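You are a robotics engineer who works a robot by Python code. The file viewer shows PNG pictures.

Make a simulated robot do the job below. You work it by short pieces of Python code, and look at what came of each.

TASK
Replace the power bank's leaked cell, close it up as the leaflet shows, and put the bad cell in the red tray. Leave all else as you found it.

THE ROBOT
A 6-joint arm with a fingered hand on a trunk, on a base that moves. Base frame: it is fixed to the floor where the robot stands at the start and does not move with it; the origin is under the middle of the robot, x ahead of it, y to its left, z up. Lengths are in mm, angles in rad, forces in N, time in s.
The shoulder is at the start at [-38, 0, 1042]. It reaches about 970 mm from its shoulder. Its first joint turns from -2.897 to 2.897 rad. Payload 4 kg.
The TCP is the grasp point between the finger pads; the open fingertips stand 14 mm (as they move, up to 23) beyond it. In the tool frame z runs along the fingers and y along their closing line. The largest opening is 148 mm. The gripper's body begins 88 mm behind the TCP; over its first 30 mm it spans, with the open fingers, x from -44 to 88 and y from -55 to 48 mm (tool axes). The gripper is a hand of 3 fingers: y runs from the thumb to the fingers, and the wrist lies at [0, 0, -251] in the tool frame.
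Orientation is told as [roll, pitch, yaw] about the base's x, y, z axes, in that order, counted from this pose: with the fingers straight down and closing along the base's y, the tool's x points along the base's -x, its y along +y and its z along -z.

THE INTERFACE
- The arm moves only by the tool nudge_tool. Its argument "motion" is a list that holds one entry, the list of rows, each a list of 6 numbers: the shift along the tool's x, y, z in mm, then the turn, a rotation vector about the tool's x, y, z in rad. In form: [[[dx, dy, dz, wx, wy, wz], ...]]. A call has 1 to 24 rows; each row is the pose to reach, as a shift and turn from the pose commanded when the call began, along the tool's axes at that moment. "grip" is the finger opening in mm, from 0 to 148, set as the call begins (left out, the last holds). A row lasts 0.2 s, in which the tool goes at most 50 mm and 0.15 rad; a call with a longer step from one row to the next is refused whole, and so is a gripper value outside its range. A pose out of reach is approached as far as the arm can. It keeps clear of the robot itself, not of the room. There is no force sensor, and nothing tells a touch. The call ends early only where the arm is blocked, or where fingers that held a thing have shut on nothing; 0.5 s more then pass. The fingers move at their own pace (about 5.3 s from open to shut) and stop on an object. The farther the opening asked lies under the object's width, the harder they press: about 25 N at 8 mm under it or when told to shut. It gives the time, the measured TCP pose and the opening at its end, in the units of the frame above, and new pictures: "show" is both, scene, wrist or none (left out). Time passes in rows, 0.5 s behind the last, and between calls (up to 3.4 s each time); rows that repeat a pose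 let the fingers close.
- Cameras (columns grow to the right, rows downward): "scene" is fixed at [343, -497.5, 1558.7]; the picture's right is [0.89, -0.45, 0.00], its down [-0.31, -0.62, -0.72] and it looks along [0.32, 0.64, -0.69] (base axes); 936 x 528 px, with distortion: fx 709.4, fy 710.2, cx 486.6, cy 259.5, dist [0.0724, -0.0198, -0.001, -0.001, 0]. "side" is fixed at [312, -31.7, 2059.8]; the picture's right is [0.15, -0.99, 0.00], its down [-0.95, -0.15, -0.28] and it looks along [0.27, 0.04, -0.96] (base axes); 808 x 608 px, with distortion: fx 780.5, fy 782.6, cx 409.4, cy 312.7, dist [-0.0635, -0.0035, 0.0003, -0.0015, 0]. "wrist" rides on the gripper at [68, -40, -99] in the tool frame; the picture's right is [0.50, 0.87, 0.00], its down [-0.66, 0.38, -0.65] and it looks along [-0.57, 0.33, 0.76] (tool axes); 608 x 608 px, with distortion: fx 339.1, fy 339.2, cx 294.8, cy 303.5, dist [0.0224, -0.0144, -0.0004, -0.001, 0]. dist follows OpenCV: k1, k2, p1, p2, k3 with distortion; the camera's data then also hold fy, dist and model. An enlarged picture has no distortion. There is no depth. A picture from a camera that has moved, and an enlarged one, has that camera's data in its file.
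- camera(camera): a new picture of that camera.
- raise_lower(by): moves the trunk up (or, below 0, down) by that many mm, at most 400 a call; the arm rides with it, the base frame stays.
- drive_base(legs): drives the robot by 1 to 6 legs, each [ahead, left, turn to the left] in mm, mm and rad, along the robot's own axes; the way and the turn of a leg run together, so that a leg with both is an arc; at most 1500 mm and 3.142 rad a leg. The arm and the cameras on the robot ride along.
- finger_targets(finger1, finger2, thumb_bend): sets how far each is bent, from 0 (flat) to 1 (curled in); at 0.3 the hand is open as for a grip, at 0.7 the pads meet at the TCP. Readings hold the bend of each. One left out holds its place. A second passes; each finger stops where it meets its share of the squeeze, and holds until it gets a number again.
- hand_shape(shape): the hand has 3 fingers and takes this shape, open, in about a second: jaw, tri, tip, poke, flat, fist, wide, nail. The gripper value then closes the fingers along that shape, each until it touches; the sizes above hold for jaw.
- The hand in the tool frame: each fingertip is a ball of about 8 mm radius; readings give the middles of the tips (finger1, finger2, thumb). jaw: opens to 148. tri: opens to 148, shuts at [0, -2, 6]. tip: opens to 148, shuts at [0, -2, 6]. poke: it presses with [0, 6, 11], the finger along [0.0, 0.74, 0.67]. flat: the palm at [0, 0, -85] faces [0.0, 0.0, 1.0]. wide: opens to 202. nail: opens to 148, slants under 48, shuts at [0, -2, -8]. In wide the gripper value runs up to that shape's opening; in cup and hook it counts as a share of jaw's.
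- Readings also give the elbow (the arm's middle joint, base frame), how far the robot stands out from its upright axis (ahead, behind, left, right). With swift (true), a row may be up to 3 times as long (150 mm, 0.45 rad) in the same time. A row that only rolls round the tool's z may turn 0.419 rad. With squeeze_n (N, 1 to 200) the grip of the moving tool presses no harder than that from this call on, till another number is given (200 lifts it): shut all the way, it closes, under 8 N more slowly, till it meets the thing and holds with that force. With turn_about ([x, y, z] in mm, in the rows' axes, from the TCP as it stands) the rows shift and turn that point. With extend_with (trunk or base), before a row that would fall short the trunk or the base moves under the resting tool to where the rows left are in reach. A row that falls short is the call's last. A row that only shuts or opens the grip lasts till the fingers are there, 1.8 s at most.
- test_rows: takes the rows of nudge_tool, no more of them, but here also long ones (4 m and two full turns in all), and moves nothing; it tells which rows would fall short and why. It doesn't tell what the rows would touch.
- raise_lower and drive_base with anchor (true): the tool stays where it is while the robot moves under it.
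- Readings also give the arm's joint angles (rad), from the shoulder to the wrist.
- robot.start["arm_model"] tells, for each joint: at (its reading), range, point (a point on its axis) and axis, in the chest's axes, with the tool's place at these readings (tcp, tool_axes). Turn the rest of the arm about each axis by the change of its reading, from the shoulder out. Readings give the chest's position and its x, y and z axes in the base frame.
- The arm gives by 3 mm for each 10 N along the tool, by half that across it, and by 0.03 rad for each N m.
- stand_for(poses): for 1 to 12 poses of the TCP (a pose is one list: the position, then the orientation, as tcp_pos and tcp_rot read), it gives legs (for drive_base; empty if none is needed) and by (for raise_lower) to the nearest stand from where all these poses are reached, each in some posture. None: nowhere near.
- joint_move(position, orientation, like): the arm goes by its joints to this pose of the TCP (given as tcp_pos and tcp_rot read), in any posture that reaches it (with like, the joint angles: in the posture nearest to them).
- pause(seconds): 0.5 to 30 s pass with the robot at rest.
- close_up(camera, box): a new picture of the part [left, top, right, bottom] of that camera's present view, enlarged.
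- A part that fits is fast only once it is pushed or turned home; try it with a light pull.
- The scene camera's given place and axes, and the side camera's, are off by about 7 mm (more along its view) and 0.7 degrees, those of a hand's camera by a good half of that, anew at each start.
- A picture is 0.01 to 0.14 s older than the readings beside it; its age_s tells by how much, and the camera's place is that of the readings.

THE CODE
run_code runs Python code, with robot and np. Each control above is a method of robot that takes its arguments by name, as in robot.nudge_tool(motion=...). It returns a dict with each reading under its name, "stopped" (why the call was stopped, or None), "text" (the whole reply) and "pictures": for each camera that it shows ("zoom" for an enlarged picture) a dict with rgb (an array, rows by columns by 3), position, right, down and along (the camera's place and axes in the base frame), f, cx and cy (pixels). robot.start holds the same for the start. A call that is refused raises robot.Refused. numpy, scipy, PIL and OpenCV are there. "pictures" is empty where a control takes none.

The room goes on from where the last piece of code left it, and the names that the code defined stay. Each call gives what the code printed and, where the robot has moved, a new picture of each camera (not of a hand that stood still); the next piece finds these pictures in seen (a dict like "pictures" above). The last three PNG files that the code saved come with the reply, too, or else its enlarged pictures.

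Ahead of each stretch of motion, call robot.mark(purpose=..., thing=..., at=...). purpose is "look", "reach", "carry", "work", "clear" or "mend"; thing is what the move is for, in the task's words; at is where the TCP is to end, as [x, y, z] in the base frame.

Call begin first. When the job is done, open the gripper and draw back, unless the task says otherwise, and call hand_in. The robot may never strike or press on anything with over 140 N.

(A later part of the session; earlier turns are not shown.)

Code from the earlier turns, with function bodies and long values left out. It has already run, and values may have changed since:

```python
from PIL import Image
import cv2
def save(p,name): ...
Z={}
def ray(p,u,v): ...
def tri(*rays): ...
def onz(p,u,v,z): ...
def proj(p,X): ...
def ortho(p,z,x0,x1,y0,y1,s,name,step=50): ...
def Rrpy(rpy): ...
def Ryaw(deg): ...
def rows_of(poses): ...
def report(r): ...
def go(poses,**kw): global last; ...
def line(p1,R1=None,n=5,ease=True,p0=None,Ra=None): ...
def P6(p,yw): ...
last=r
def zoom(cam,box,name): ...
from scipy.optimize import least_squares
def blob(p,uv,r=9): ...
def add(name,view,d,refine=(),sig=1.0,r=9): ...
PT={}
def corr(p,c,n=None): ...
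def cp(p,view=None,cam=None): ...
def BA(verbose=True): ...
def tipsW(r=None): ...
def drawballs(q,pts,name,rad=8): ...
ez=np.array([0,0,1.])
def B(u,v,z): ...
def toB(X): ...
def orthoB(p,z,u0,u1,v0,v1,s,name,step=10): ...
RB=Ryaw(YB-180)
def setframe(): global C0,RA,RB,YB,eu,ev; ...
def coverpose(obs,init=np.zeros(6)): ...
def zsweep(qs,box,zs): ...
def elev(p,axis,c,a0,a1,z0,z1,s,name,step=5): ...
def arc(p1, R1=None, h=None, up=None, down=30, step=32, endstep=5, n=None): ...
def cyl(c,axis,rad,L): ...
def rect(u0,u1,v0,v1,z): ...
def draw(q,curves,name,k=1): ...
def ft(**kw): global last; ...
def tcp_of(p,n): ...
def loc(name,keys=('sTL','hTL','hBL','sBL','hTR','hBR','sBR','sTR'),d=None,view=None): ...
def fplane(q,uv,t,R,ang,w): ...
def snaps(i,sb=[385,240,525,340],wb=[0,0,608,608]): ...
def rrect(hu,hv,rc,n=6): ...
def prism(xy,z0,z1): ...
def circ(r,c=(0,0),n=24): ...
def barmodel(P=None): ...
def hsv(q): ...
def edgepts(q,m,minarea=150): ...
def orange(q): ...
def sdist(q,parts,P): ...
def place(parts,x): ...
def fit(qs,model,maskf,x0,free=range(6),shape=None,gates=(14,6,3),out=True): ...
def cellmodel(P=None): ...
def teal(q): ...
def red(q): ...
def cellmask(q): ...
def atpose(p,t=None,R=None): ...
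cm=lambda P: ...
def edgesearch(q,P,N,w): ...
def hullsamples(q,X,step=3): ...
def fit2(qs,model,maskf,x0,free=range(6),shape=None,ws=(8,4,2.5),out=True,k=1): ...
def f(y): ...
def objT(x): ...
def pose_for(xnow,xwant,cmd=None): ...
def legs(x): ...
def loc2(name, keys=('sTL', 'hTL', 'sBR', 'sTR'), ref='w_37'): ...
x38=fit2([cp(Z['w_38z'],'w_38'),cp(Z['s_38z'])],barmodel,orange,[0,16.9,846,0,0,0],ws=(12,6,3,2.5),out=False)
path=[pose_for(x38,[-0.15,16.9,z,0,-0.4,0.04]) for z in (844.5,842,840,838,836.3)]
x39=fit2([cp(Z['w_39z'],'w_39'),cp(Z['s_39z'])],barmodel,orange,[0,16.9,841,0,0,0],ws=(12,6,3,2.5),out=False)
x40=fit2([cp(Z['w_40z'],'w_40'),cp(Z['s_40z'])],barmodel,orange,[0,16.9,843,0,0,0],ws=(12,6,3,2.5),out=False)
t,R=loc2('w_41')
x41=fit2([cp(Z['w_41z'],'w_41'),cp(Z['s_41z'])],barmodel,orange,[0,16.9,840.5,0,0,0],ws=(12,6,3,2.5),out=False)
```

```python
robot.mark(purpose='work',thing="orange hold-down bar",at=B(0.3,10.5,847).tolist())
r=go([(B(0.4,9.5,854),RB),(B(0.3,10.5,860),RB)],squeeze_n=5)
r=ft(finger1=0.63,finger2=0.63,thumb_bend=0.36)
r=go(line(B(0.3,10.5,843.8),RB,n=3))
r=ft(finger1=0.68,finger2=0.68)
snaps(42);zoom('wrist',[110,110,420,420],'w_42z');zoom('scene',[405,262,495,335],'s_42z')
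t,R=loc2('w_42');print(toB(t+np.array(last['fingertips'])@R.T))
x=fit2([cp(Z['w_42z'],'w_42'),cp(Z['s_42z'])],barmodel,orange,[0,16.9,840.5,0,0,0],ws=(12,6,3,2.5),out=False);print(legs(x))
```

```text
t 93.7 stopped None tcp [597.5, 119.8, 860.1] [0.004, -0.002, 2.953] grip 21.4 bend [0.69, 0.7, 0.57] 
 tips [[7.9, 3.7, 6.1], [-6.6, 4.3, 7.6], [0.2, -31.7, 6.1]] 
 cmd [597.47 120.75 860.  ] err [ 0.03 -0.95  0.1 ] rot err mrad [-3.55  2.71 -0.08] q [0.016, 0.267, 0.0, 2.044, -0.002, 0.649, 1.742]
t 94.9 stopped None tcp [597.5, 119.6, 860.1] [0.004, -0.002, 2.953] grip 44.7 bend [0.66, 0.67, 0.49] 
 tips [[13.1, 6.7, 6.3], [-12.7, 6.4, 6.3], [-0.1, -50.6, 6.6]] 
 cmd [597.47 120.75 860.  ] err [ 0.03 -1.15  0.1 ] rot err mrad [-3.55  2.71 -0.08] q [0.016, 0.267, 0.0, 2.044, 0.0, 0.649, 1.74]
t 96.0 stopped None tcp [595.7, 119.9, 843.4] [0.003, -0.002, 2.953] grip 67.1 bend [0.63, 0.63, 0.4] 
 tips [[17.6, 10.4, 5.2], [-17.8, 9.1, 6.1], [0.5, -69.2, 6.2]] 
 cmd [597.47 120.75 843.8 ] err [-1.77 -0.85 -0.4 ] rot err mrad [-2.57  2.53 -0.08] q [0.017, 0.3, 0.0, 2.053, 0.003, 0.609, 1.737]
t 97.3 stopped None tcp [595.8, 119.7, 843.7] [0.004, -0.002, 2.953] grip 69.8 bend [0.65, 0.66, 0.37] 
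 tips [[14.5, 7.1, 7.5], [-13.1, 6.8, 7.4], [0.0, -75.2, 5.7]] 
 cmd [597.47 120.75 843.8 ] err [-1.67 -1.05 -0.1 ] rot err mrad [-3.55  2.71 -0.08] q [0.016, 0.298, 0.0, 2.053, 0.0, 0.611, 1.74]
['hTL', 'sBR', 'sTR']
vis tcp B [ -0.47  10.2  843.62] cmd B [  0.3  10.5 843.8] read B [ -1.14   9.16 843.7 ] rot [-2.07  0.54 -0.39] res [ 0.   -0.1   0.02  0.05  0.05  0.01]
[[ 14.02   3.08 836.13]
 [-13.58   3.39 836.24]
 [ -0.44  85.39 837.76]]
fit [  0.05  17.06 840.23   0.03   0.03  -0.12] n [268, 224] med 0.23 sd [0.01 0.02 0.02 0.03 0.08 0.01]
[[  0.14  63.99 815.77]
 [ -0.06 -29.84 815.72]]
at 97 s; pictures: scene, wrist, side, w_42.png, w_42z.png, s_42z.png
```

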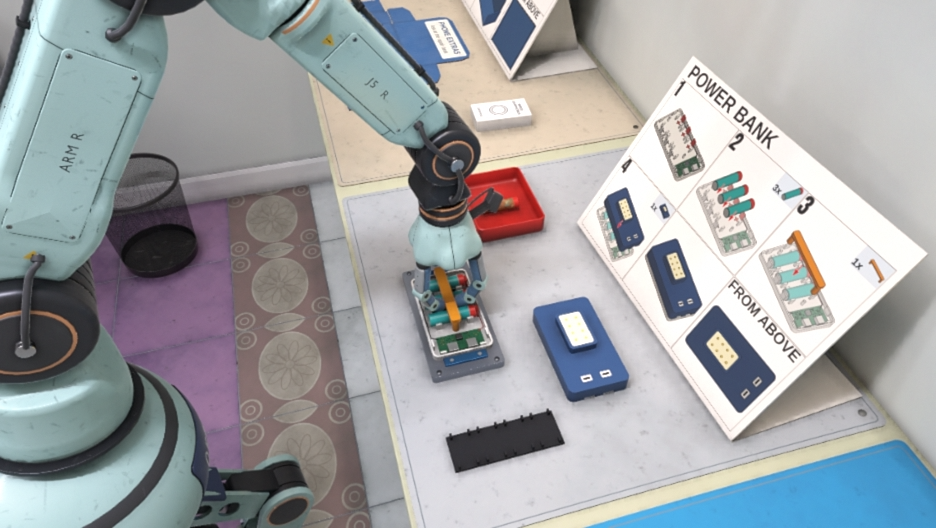

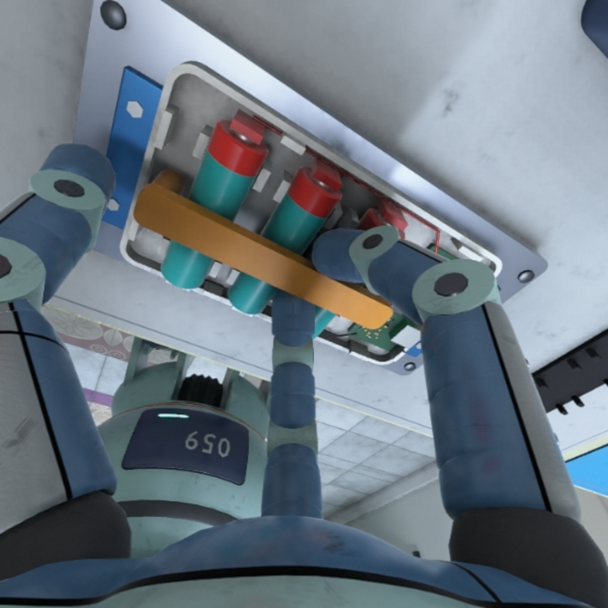

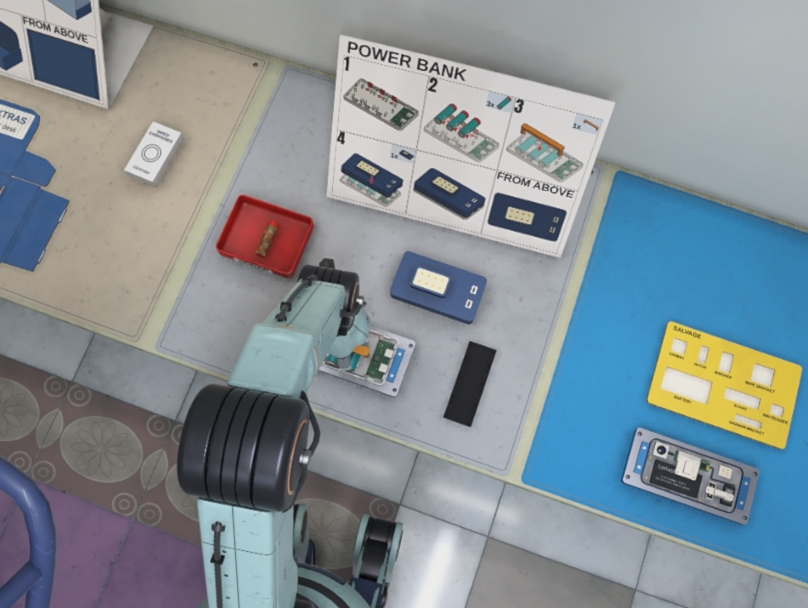

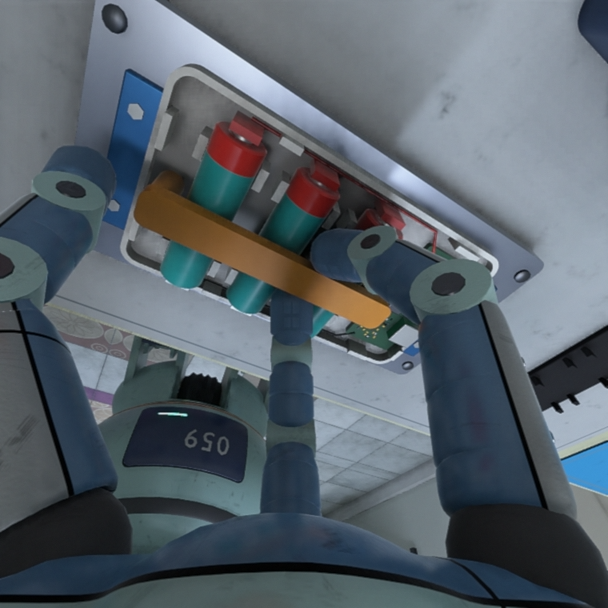

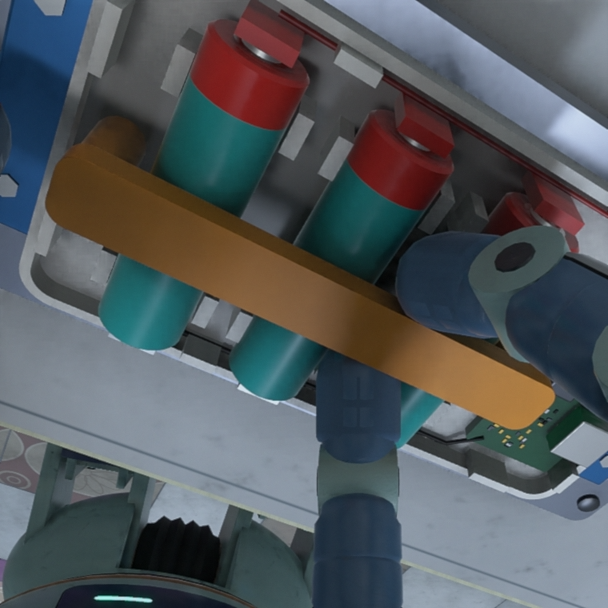

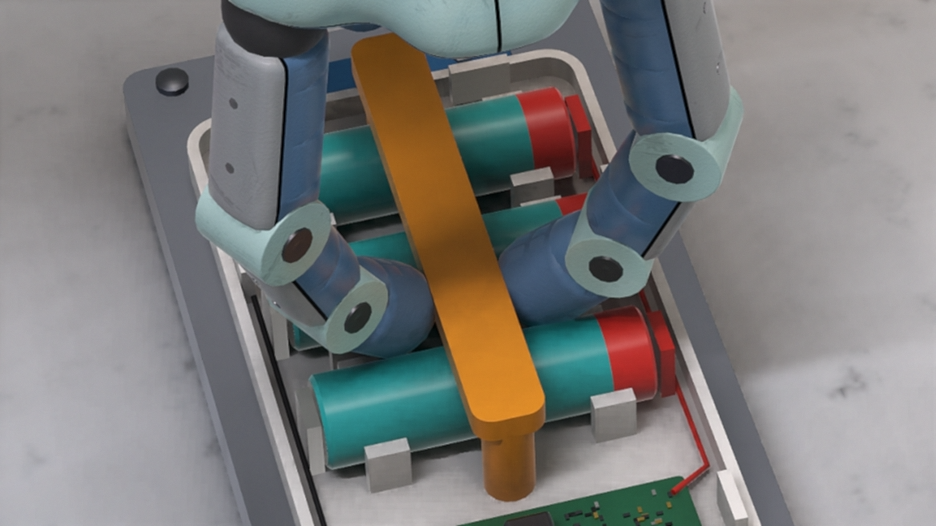

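```python
r=go([(B(0.3,10.5,844.8),RB),(B(0.3,10.5,845.9),RB)])
snaps(43);zoom('wrist',[110,110,420,420],'w_43z');zoom('scene',[405,262,495,335],'s_43z')
t,R=loc2('w_43');print(toB(t+np.array(last['fingertips'])@R.T))
x=fit2([cp(Z['w_43z'],'w_43'),cp(Z['s_43z'])],barmodel,orange,[0,16.9,840.5,0,0,0],ws=(12,6,3,2.5),out=False);print(legs(x))
```

```text
t 98.1 stopped None tcp [596.9, 120.2, 844.9] [0.004, -0.002, 2.953] grip 70.2 bend [0.65, 0.66, 0.36] 
 tips [[14.6, 7.9, 8.0], [-13.1, 6.8, 7.4], [0.3, -76.4, 5.8]] 
 cmd [597.47 120.75 845.9 ] err [-0.57 -0.55 -1.  ] rot err mrad [-3.55  2.71 -0.08] q [0.017, 0.295, 0.0, 2.051, 0.002, 0.614, 1.738]
['hTL', 'sBR', 'sTR']
vis tcp B [ -0.61  10.   845.16] cmd B [  0.3  10.5 845.9] read B [ -0.16   9.85 844.9 ] rot [-2.67  1.59 -0.67] res [-0.11  0.1  -0.07 -0.13  0.09 -0.04]
[[ 13.97   2.07 837.17]
 [-13.72   3.19 837.79]
 [ -0.26  86.38 839.14]]
fit [  0.09  17.15 840.2   -0.05   0.18  -0.08] n [266, 226] med 0.22 sd [0.01 0.02 0.02 0.03 0.09 0.02]
[[  0.07  64.05 815.67]
 [ -0.06 -29.78 815.76]]
at 98 s; pictures: scene, wrist, side, w_43.png, w_43z.png, s_43z.png
```

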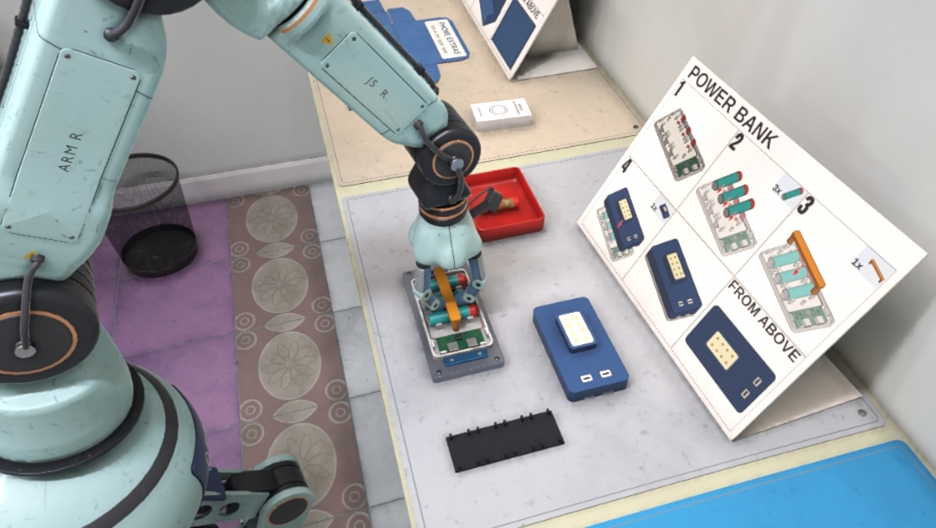

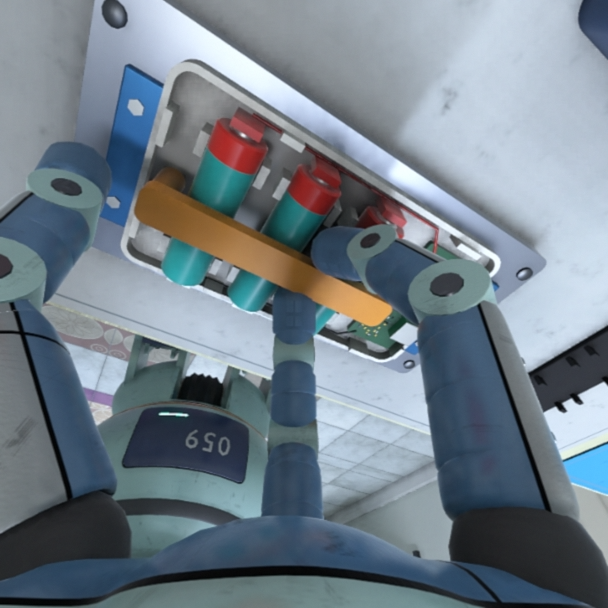

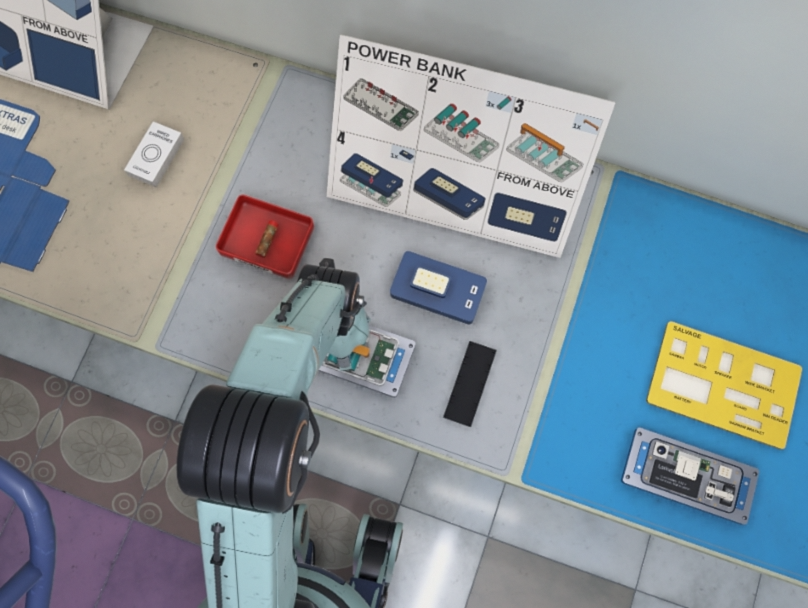

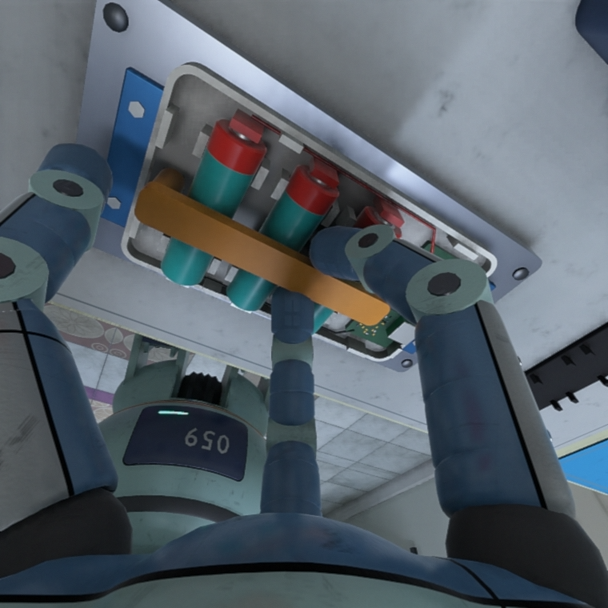

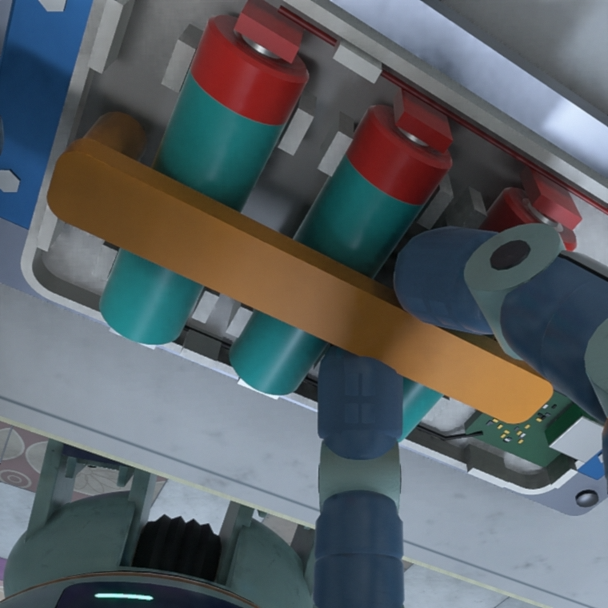

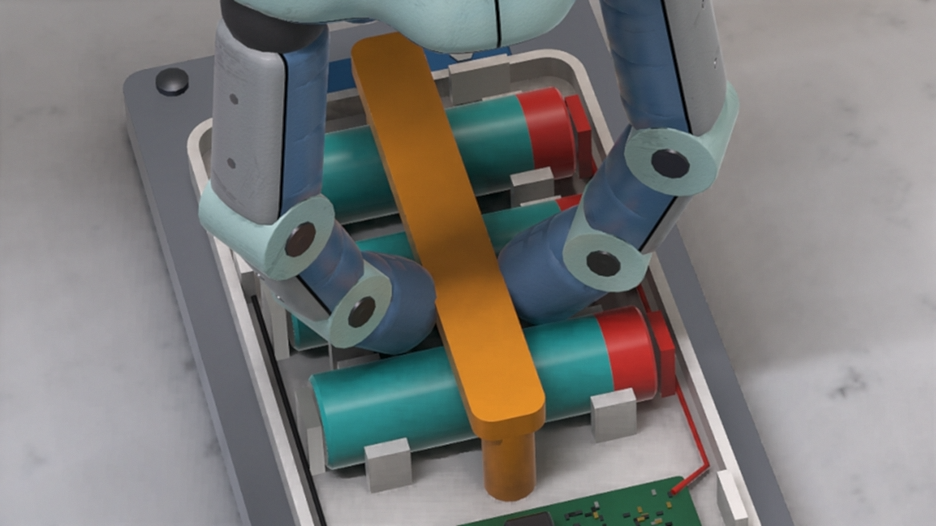

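```python
zoom('side',[372,236,507,337],'sd_cov');zoom('scene',[510,290,660,405],'sc_cov')
# all eight lamp dots as model points
for i in (1,2):
    PT['la%d'%i]=PT['l1']+(PT['l4']-PT['l1'])*i/3;PT['lb%d'%i]=PT['l5']+(PT['l8']-PT['l5'])*i/3
CK=['l1','la1','la2','l4','l5','lb1','lb2','l8','u1','u2'];ZC=PT['u1'][2]
CM=np.array([toB(PT[k])-[0,0,ZC] for k in CK]);print(CM,ZC)
def marks(q):
    h=hsv(q);g=q['rgb'].astype(float);out=[]
    yl=(g[...,0]-g[...,2])/(g[...,0]+g[...,2]+1)
    for m in [(yl>0.27)&(h[...,0]>20)&(h[...,0]<35),(h[...,2]<0.55*cv2.blur(h[...,2].astype(np.float32),(21,21)))&(h[...,1]<110)]:
        n,lab,st,c=cv2.connectedComponentsWithStats(m.astype(np.uint8));out.append(c[1:][(st[1:,4]>15)&(st[1:,4]<1500)])
    return out
def coverfit(qs,x0,free=range(6),gates=(14,6,2.5)):
    x=np.array(x0,float);free=list(free);Ms=[marks(q) for q in qs]
    for g in gates:
        obs=[]
        for q,(L,U) in zip(qs,Ms):
            uv=proj(q,place([CM],x)[0]);I=[];P=[]
            for i in range(10):
                C=L if i<8 else U
                if len(C):
                    d=np.linalg.norm(C-uv[i],axis=1)
                    if d.min()<g: I.append(i);P.append(C[d.argmin()])
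            obs.append((q,I,np.array(P).reshape(-1,2)))
        def f(y):
            z=x.copy();z[free]=y;X=place([CM],z)[0];return np.concatenate([(proj(q,X)[I]-P).ravel() for q,I,P in obs])
        s=least_squares(f,x[free],loss='soft_l1',f_scale=g/4);x[free]=s.x
    print('cover',x,'n',[len(o[1]) for o in obs],'rms',np.sqrt(np.mean(s.fun**2)).round(2),'sd',0.3*np.sqrt(np.diag(np.linalg.pinv(s.jac.T@s.jac))));return x
x=coverfit([cp(Z['b1'],'side'),cp(Z['b2'],'scene'),cp(Z['w_7'],'w7')],[0,0,ZC,0,0,0])
xp=coverfit([cp(Z['sd_cov']),cp(Z['sc_cov'])],[150,-101.5,823,0,0,0])
x=coverfit([atpose(Z['w_11'])],xp,free=[0,1,5])
robot.mark(purpose='clear',thing="orange hold-down bar",at=B(0.3,10.5,866).tolist())
r=ft(finger1=0.62,finger2=0.62)
r=go([(B(0.3,10.5,z),RB) for z in (850,858,868)],squeeze_n=25)
robot.mark(purpose='reach',thing="power bank's cover",at=B(xp[0],xp[1]+30,818).tolist())
r=go(arc(B(xp[0],xp[1]+30,856),RB,h=884,step=20),grip=116)
zoom('wrist',[0,0,608,608],'w_44');
```

```text
[[  7.08  31.84  10.65]
 [  7.09  19.86  10.65]
 [  7.1    7.88  10.65]
 [  7.1   -4.1   10.65]
 [ -6.9   31.83  10.66]
 [ -6.89  19.84  10.66]
 [ -6.89   7.86  10.66]
 [ -6.88  -4.12  10.66]
 [ 13.11 -58.06   0.  ]
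 [-12.86 -58.07   0.01]] 843.2492554418797
cover [  0.01   0.05 843.22   0.05   0.02   0.02] n [10, 10, 10] rms 0.17 sd [0.04 0.02 0.04 0.07 0.23 0.05]
cover [ 149.61 -102.29  823.21   -0.12    0.13   -0.17] n [10, 10] rms 0.91 sd [0.09 0.04 0.09 0.11 0.34 0.12]
cover [ 150.15 -101.87  823.21   -0.12    0.13   -0.06] n [10] rms 0.31 sd [0.05 0.05 0.09]
t 99.4 stopped None tcp [597.9, 119.5, 845.0] [0.004, -0.002, 2.953] grip 73.8 bend [0.62, 0.63, 0.36] 
 tips [[20.0, 9.7, 7.3], [-18.1, 9.8, 7.3], [0.3, -76.4, 5.8]] 
 cmd [597.47 120.75 845.9 ] err [ 0.43 -1.25 -0.9 ] rot err mrad [-3.55  2.71 -0.08] q [0.017, 0.295, 0.0, 2.051, 0.0, 0.616, 1.738]
t 100.4 stopped None tcp [596.4, 120.2, 866.9] [0.004, -0.002, 2.953] grip 72.1 bend [0.62, 0.62, 0.38] 
 tips [[20.1, 12.9, 6.4], [-20.4, 11.9, 6.2], [0.4, -73.1, 6.2]] 
 cmd [597.47 120.75 868.  ] err [-1.07 -0.55 -1.1 ] rot err mrad [-3.55  2.71 -0.08] q [0.017, 0.251, 0.0, 2.04, 0.0, 0.668, 1.738]
t 103.6 stopped None tcp [729.5, 10.4, 857.1] [0.004, -0.002, 2.953] grip 114.3 bend [0.39, 0.39, 0.4] 
 tips [[56.5, 32.9, 6.3], [-57.0, 33.0, 6.3], [0.2, -65.7, 6.9]] 
 cmd [728.62  11.45 856.  ] err [ 0.88 -1.05  1.1 ] rot err mrad [-3.55  2.71 -0.08] q [0.209, 0.574, 0.0, 1.478, 0.044, 0.911, 1.522]
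at 104 s; pictures: scene, wrist, side, sd_cov.png, sc_cov.png, w_44.png
```

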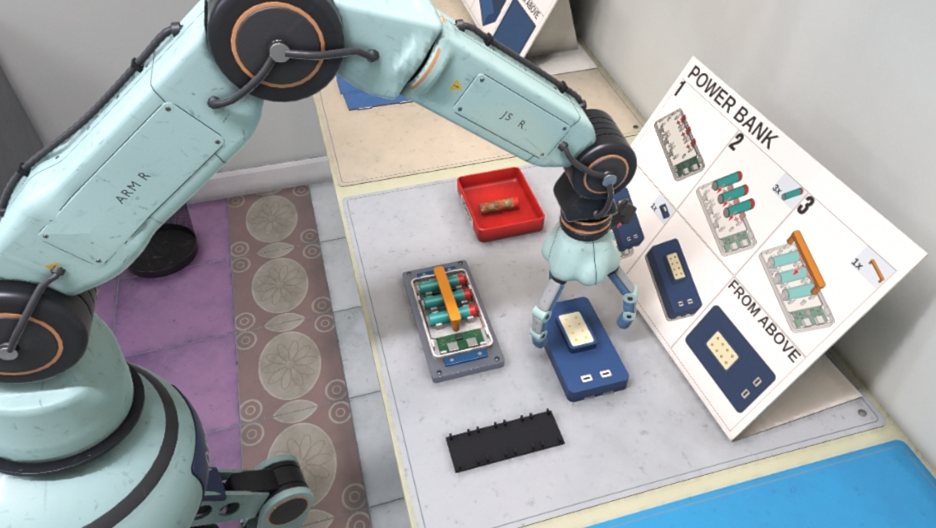

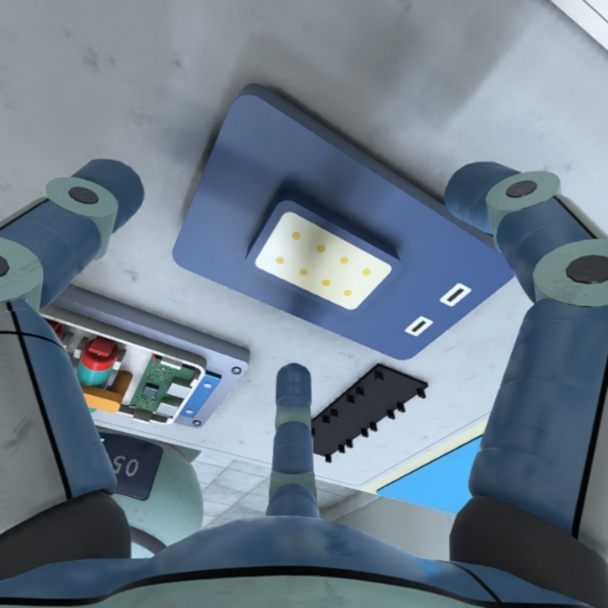

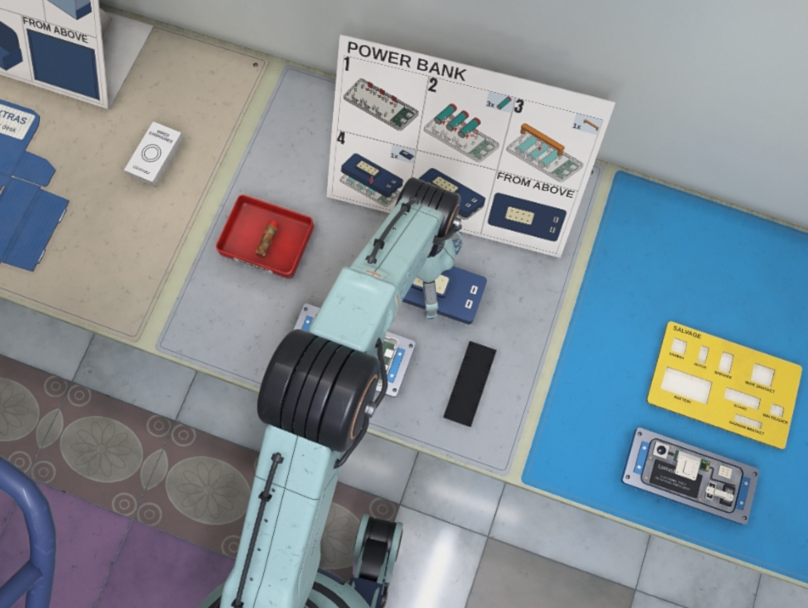

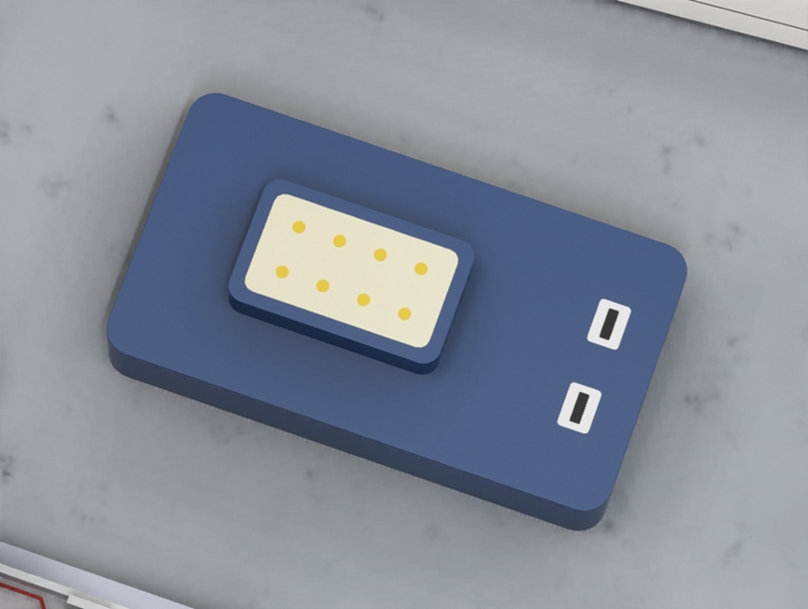

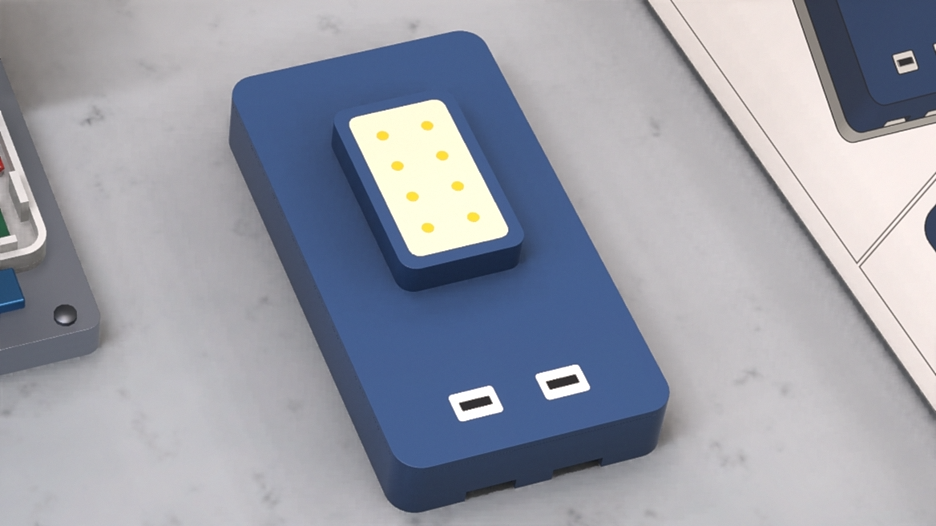

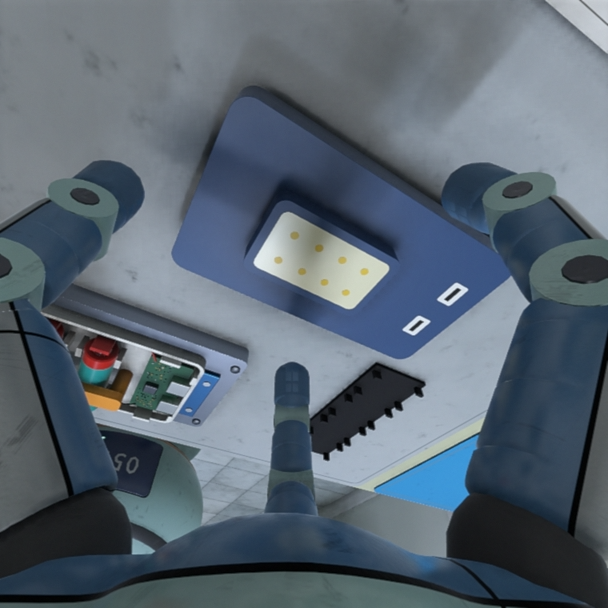

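```python
zoom('scene',[405,262,495,335],'in6')
x=coverfit([atpose(Z['w_44'])],xp,free=[0,1,5])
Gc=B(x[0],x[1]+27,818.4)
r=go(line(Gc,RB,n=5))
r=go([(Gc,RB)],grip=0,squeeze_n=22)
zoom('wrist',[0,0,608,608],'w_45')
x45=coverfit([atpose(Z['w_45'])],x)
```

```text
cover [ 150.02 -100.55  823.21   -0.12    0.13    0.02] n [8] rms 0.32 sd [0.06 0.06 0.12]
t 104.9 stopped None tcp [728.2, 9.9, 818.1] [0.004, -0.002, 2.953] grip 114.3 bend [0.39, 0.39, 0.4] 
 tips [[56.5, 32.9, 6.3], [-57.0, 33.0, 6.3], [0.2, -65.7, 6.9]] 
 cmd [728.79  10.13 818.4 ] err [-0.59 -0.23 -0.3 ] rot err mrad [-3.55  2.71 -0.08] q [0.209, 0.632, 0.0, 1.494, 0.047, 0.838, 1.518]
t 106.6 stopped None tcp [728.3, 10.0, 818.2] [0.004, -0.002, 2.953] grip 89.4 bend [0.46, 0.46, 0.46] 
 tips [[46.2, 24.0, 5.9], [-45.9, 24.9, 5.8], [0.3, -53.0, 5.9]] 
 cmd [728.79  10.13 818.4 ] err [-0.49 -0.13 -0.2 ] rot err mrad [-3.55  2.71 -0.08] q [0.209, 0.632, 0.0, 1.496, 0.047, 0.838, 1.518]
cover [149.37 -99.44 822.82   0.07  -0.24   0.14] n [9] rms 0.17 sd [0.26 0.24 0.33 0.17 0.32 0.15]
at 107 s; pictures: scene, wrist, side, in6.png, w_45.png
```

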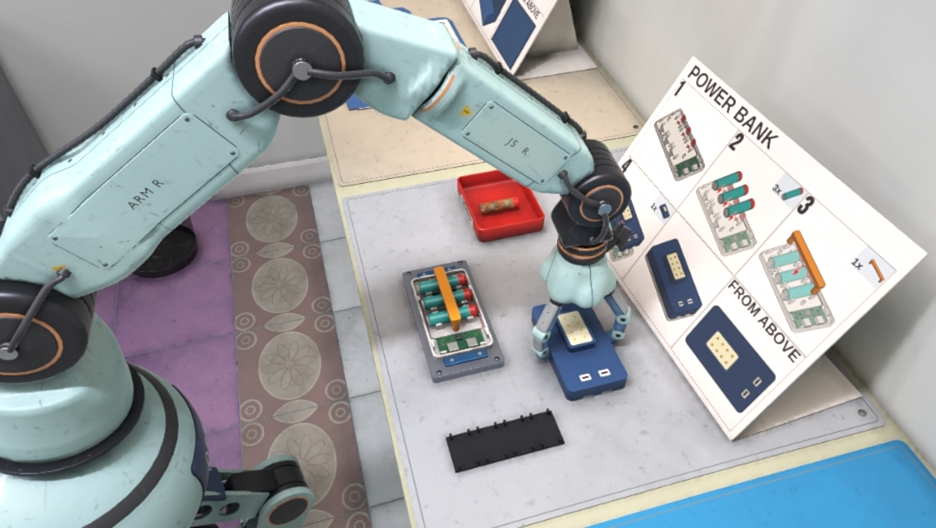

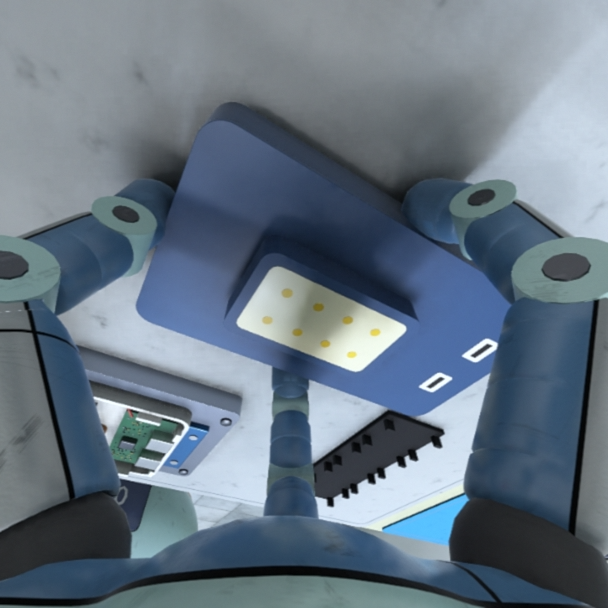

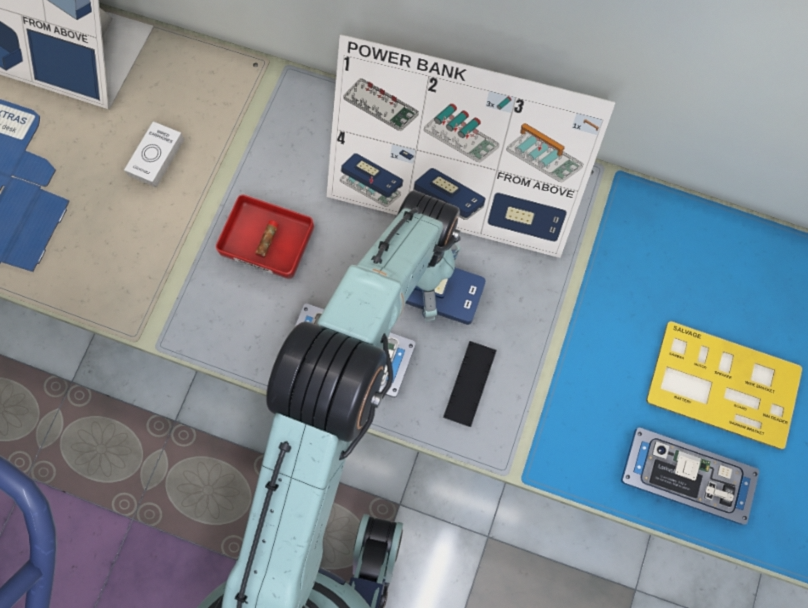

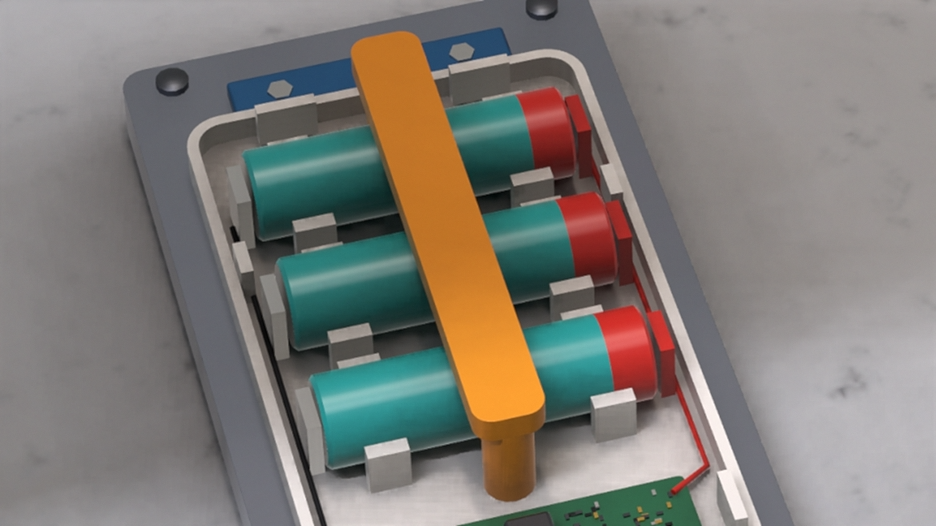

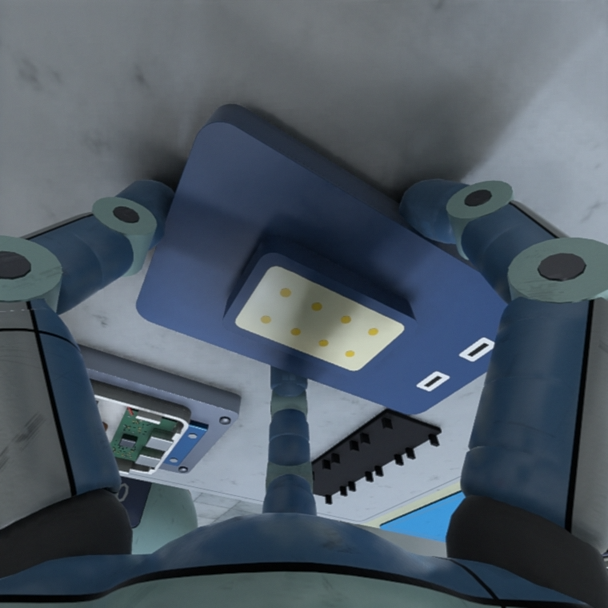

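```python
pt,Rt=pose_for(x45,[0,0,ZC+21,0,0,0])
robot.mark(purpose='carry',thing="power bank's cover",at=(pt-21*ez).tolist())
r=go(arc(pt,Rt,h=880,step=24))
snaps(46,[370,220,540,390]);zoom('wrist',[200,190,520,510],'w_46z');zoom('scene',[390,250,530,365],'s_46z')
t,R=loc2('w_46')
x46=coverfit([cp(Z['w_46z'],'w_46'),cp(Z['s_46z'])],[0,0,ZC+21,0,0,0])
```

```text
t 109.8 stopped None tcp [600.9, 135.2, 859.5] [0.002, -0.007, 2.954] grip 88.7 bend [0.46, 0.46, 0.46] 
 tips [[46.0, 25.8, 6.5], [-45.9, 24.9, 5.8], [0.3, -53.0, 5.9]] 
 cmd [600.74 135.78 859.8 ] err [ 0.16 -0.58 -0.3 ] rot err mrad [-0.19  2.81  3.32] q [-0.017, 0.276, 0.0, 2.026, -0.005, 0.663, 1.778]
['sTL', 'hTL']
vis tcp B [  0.82  25.4  859.89] cmd B [  0.69  25.88 859.8 ] read B [  0.96  25.34 859.5 ] rot [-0.57  2.09  2.97] res [-0.08  0.13  0.04 -0.16]
cover [  0.27  -1.08 864.58  -0.     0.39   0.13] n [10, 10] rms 0.4 sd [0.03 0.02 0.03 0.04 0.15 0.04]
at 110 s; pictures: scene, wrist, side, w_46.png, w_46z.png, s_46z.png
```

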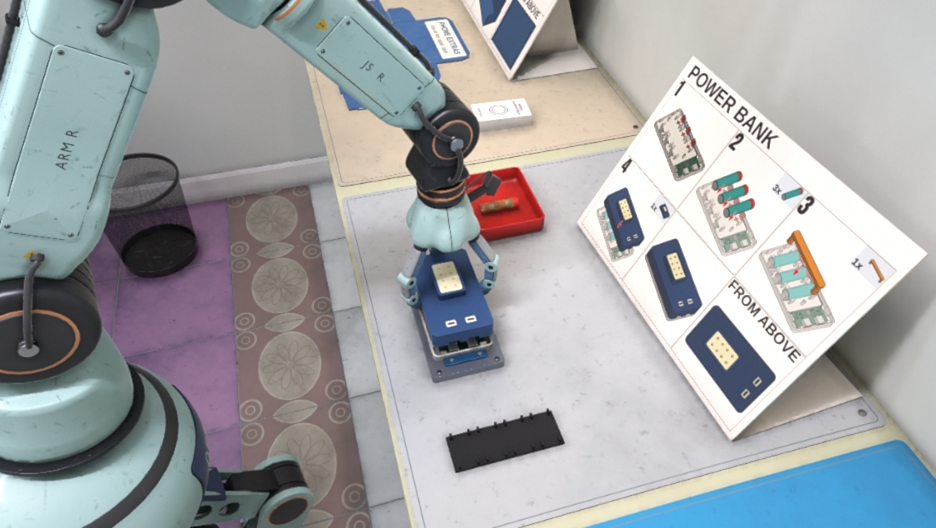

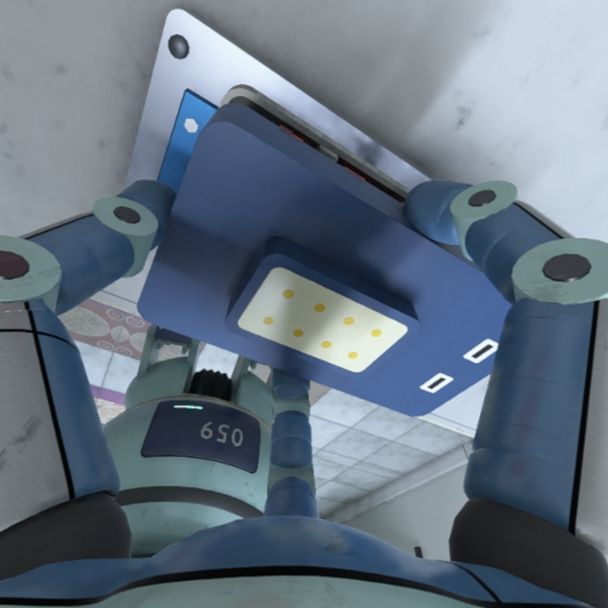

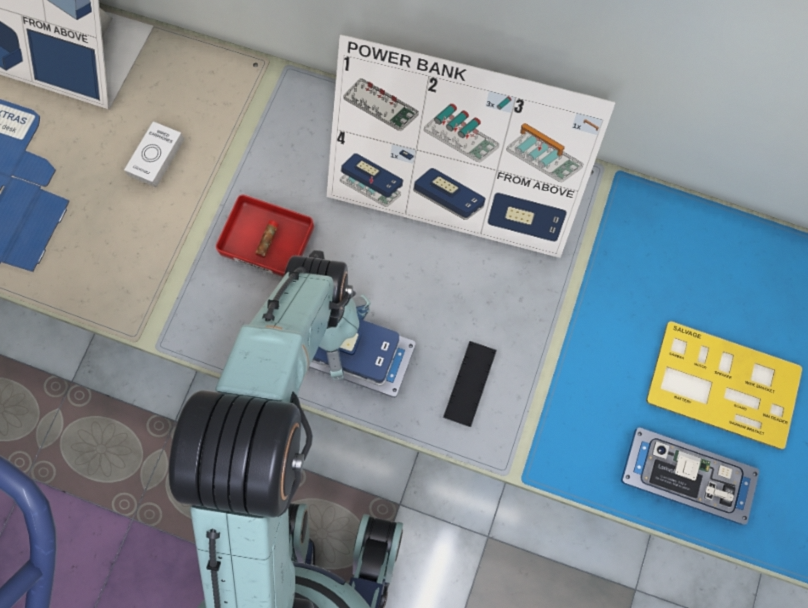

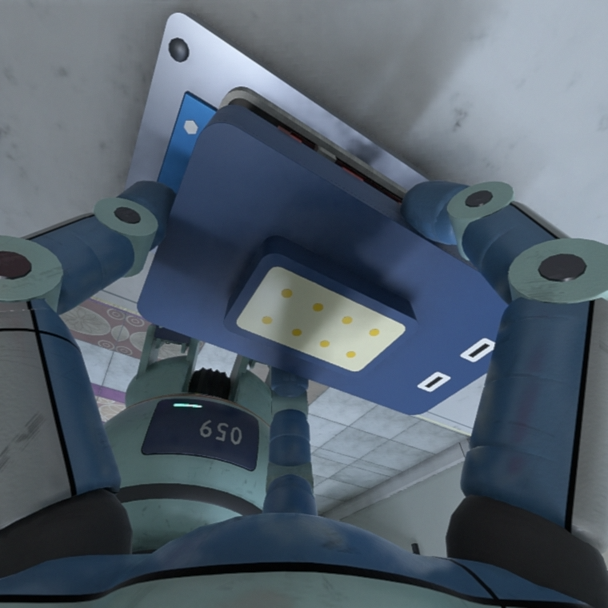

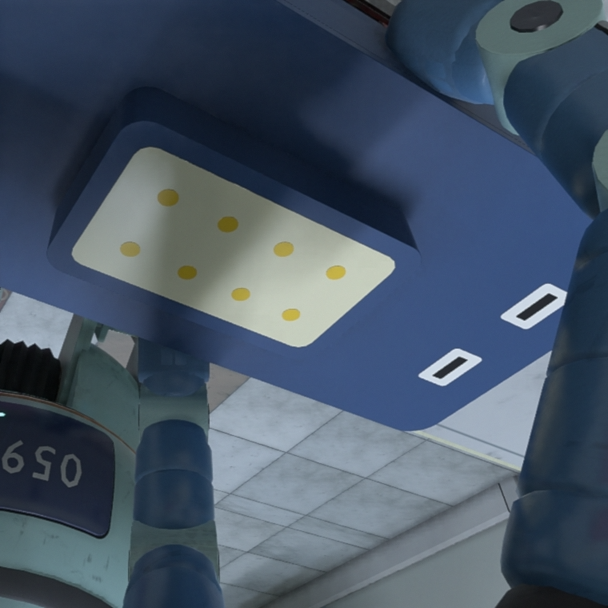

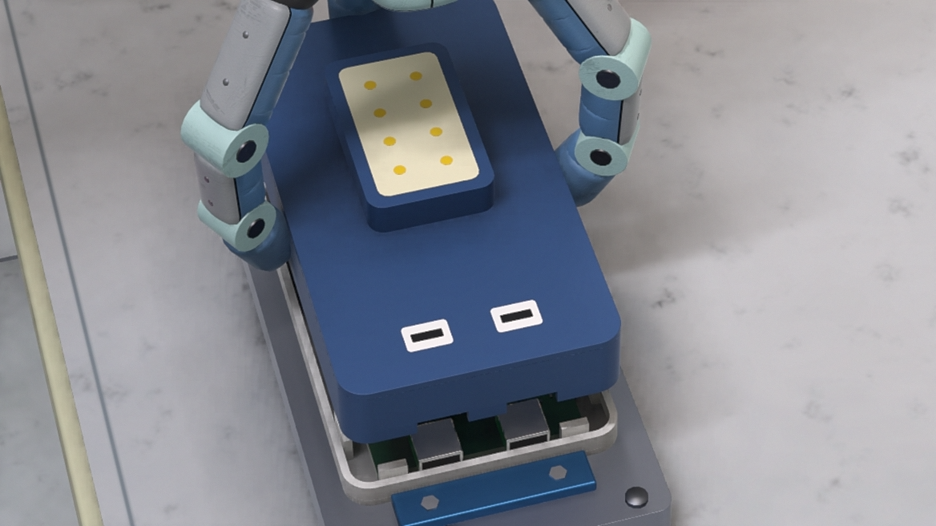

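```python
r=go([pose_for(x46,[0,0,ZC+d,0,0.1,0]) for d in (18,13,9,7)])
def covlook(i,x0):
    snaps(i,[390,250,530,365]);zoom('wrist',[200,190,520,510],'w_%dz'%i)
    t,R=loc2('w_%d'%i)
    return coverfit([cp(Z['w_%dz'%i],'w_%d'%i),cp(Z['s_%d'%i])],x0)
x47=covlook(47,[0,0,ZC+7,0,0,0])
```

```text
t 110.9 stopped None tcp [601.5, 137.4, 844.7] [0.004, 0.001, 2.95] grip 88.6 bend [0.46, 0.46, 0.46] 
 tips [[45.1, 25.9, 5.3], [-45.9, 24.9, 5.8], [0.3, -52.0, 6.2]] 
 cmd [600.76 136.88 845.47] err [ 0.74  0.52 -0.77] rot err mrad [-2.78  0.38  1.61] q [-0.023, 0.304, 0.0, 2.039, -0.014, 0.616, 1.789]
['sTL', 'hTL']
vis tcp B [  1.36  26.69 845.27] cmd B [  0.51  26.96 845.47] read B [  1.14  27.61 844.7 ] rot [-1.84 -0.9   2.84] res [-0.06 -0.03  0.1  -0.14]
cover [  0.37  -0.22 850.08  -0.07  -0.15  -0.34] n [10, 10] rms 0.46 sd [0.03 0.02 0.03 0.04 0.15 0.04]
at 111 s; pictures: scene, wrist, side, s_47.png, w_47.png, w_47z.png
```

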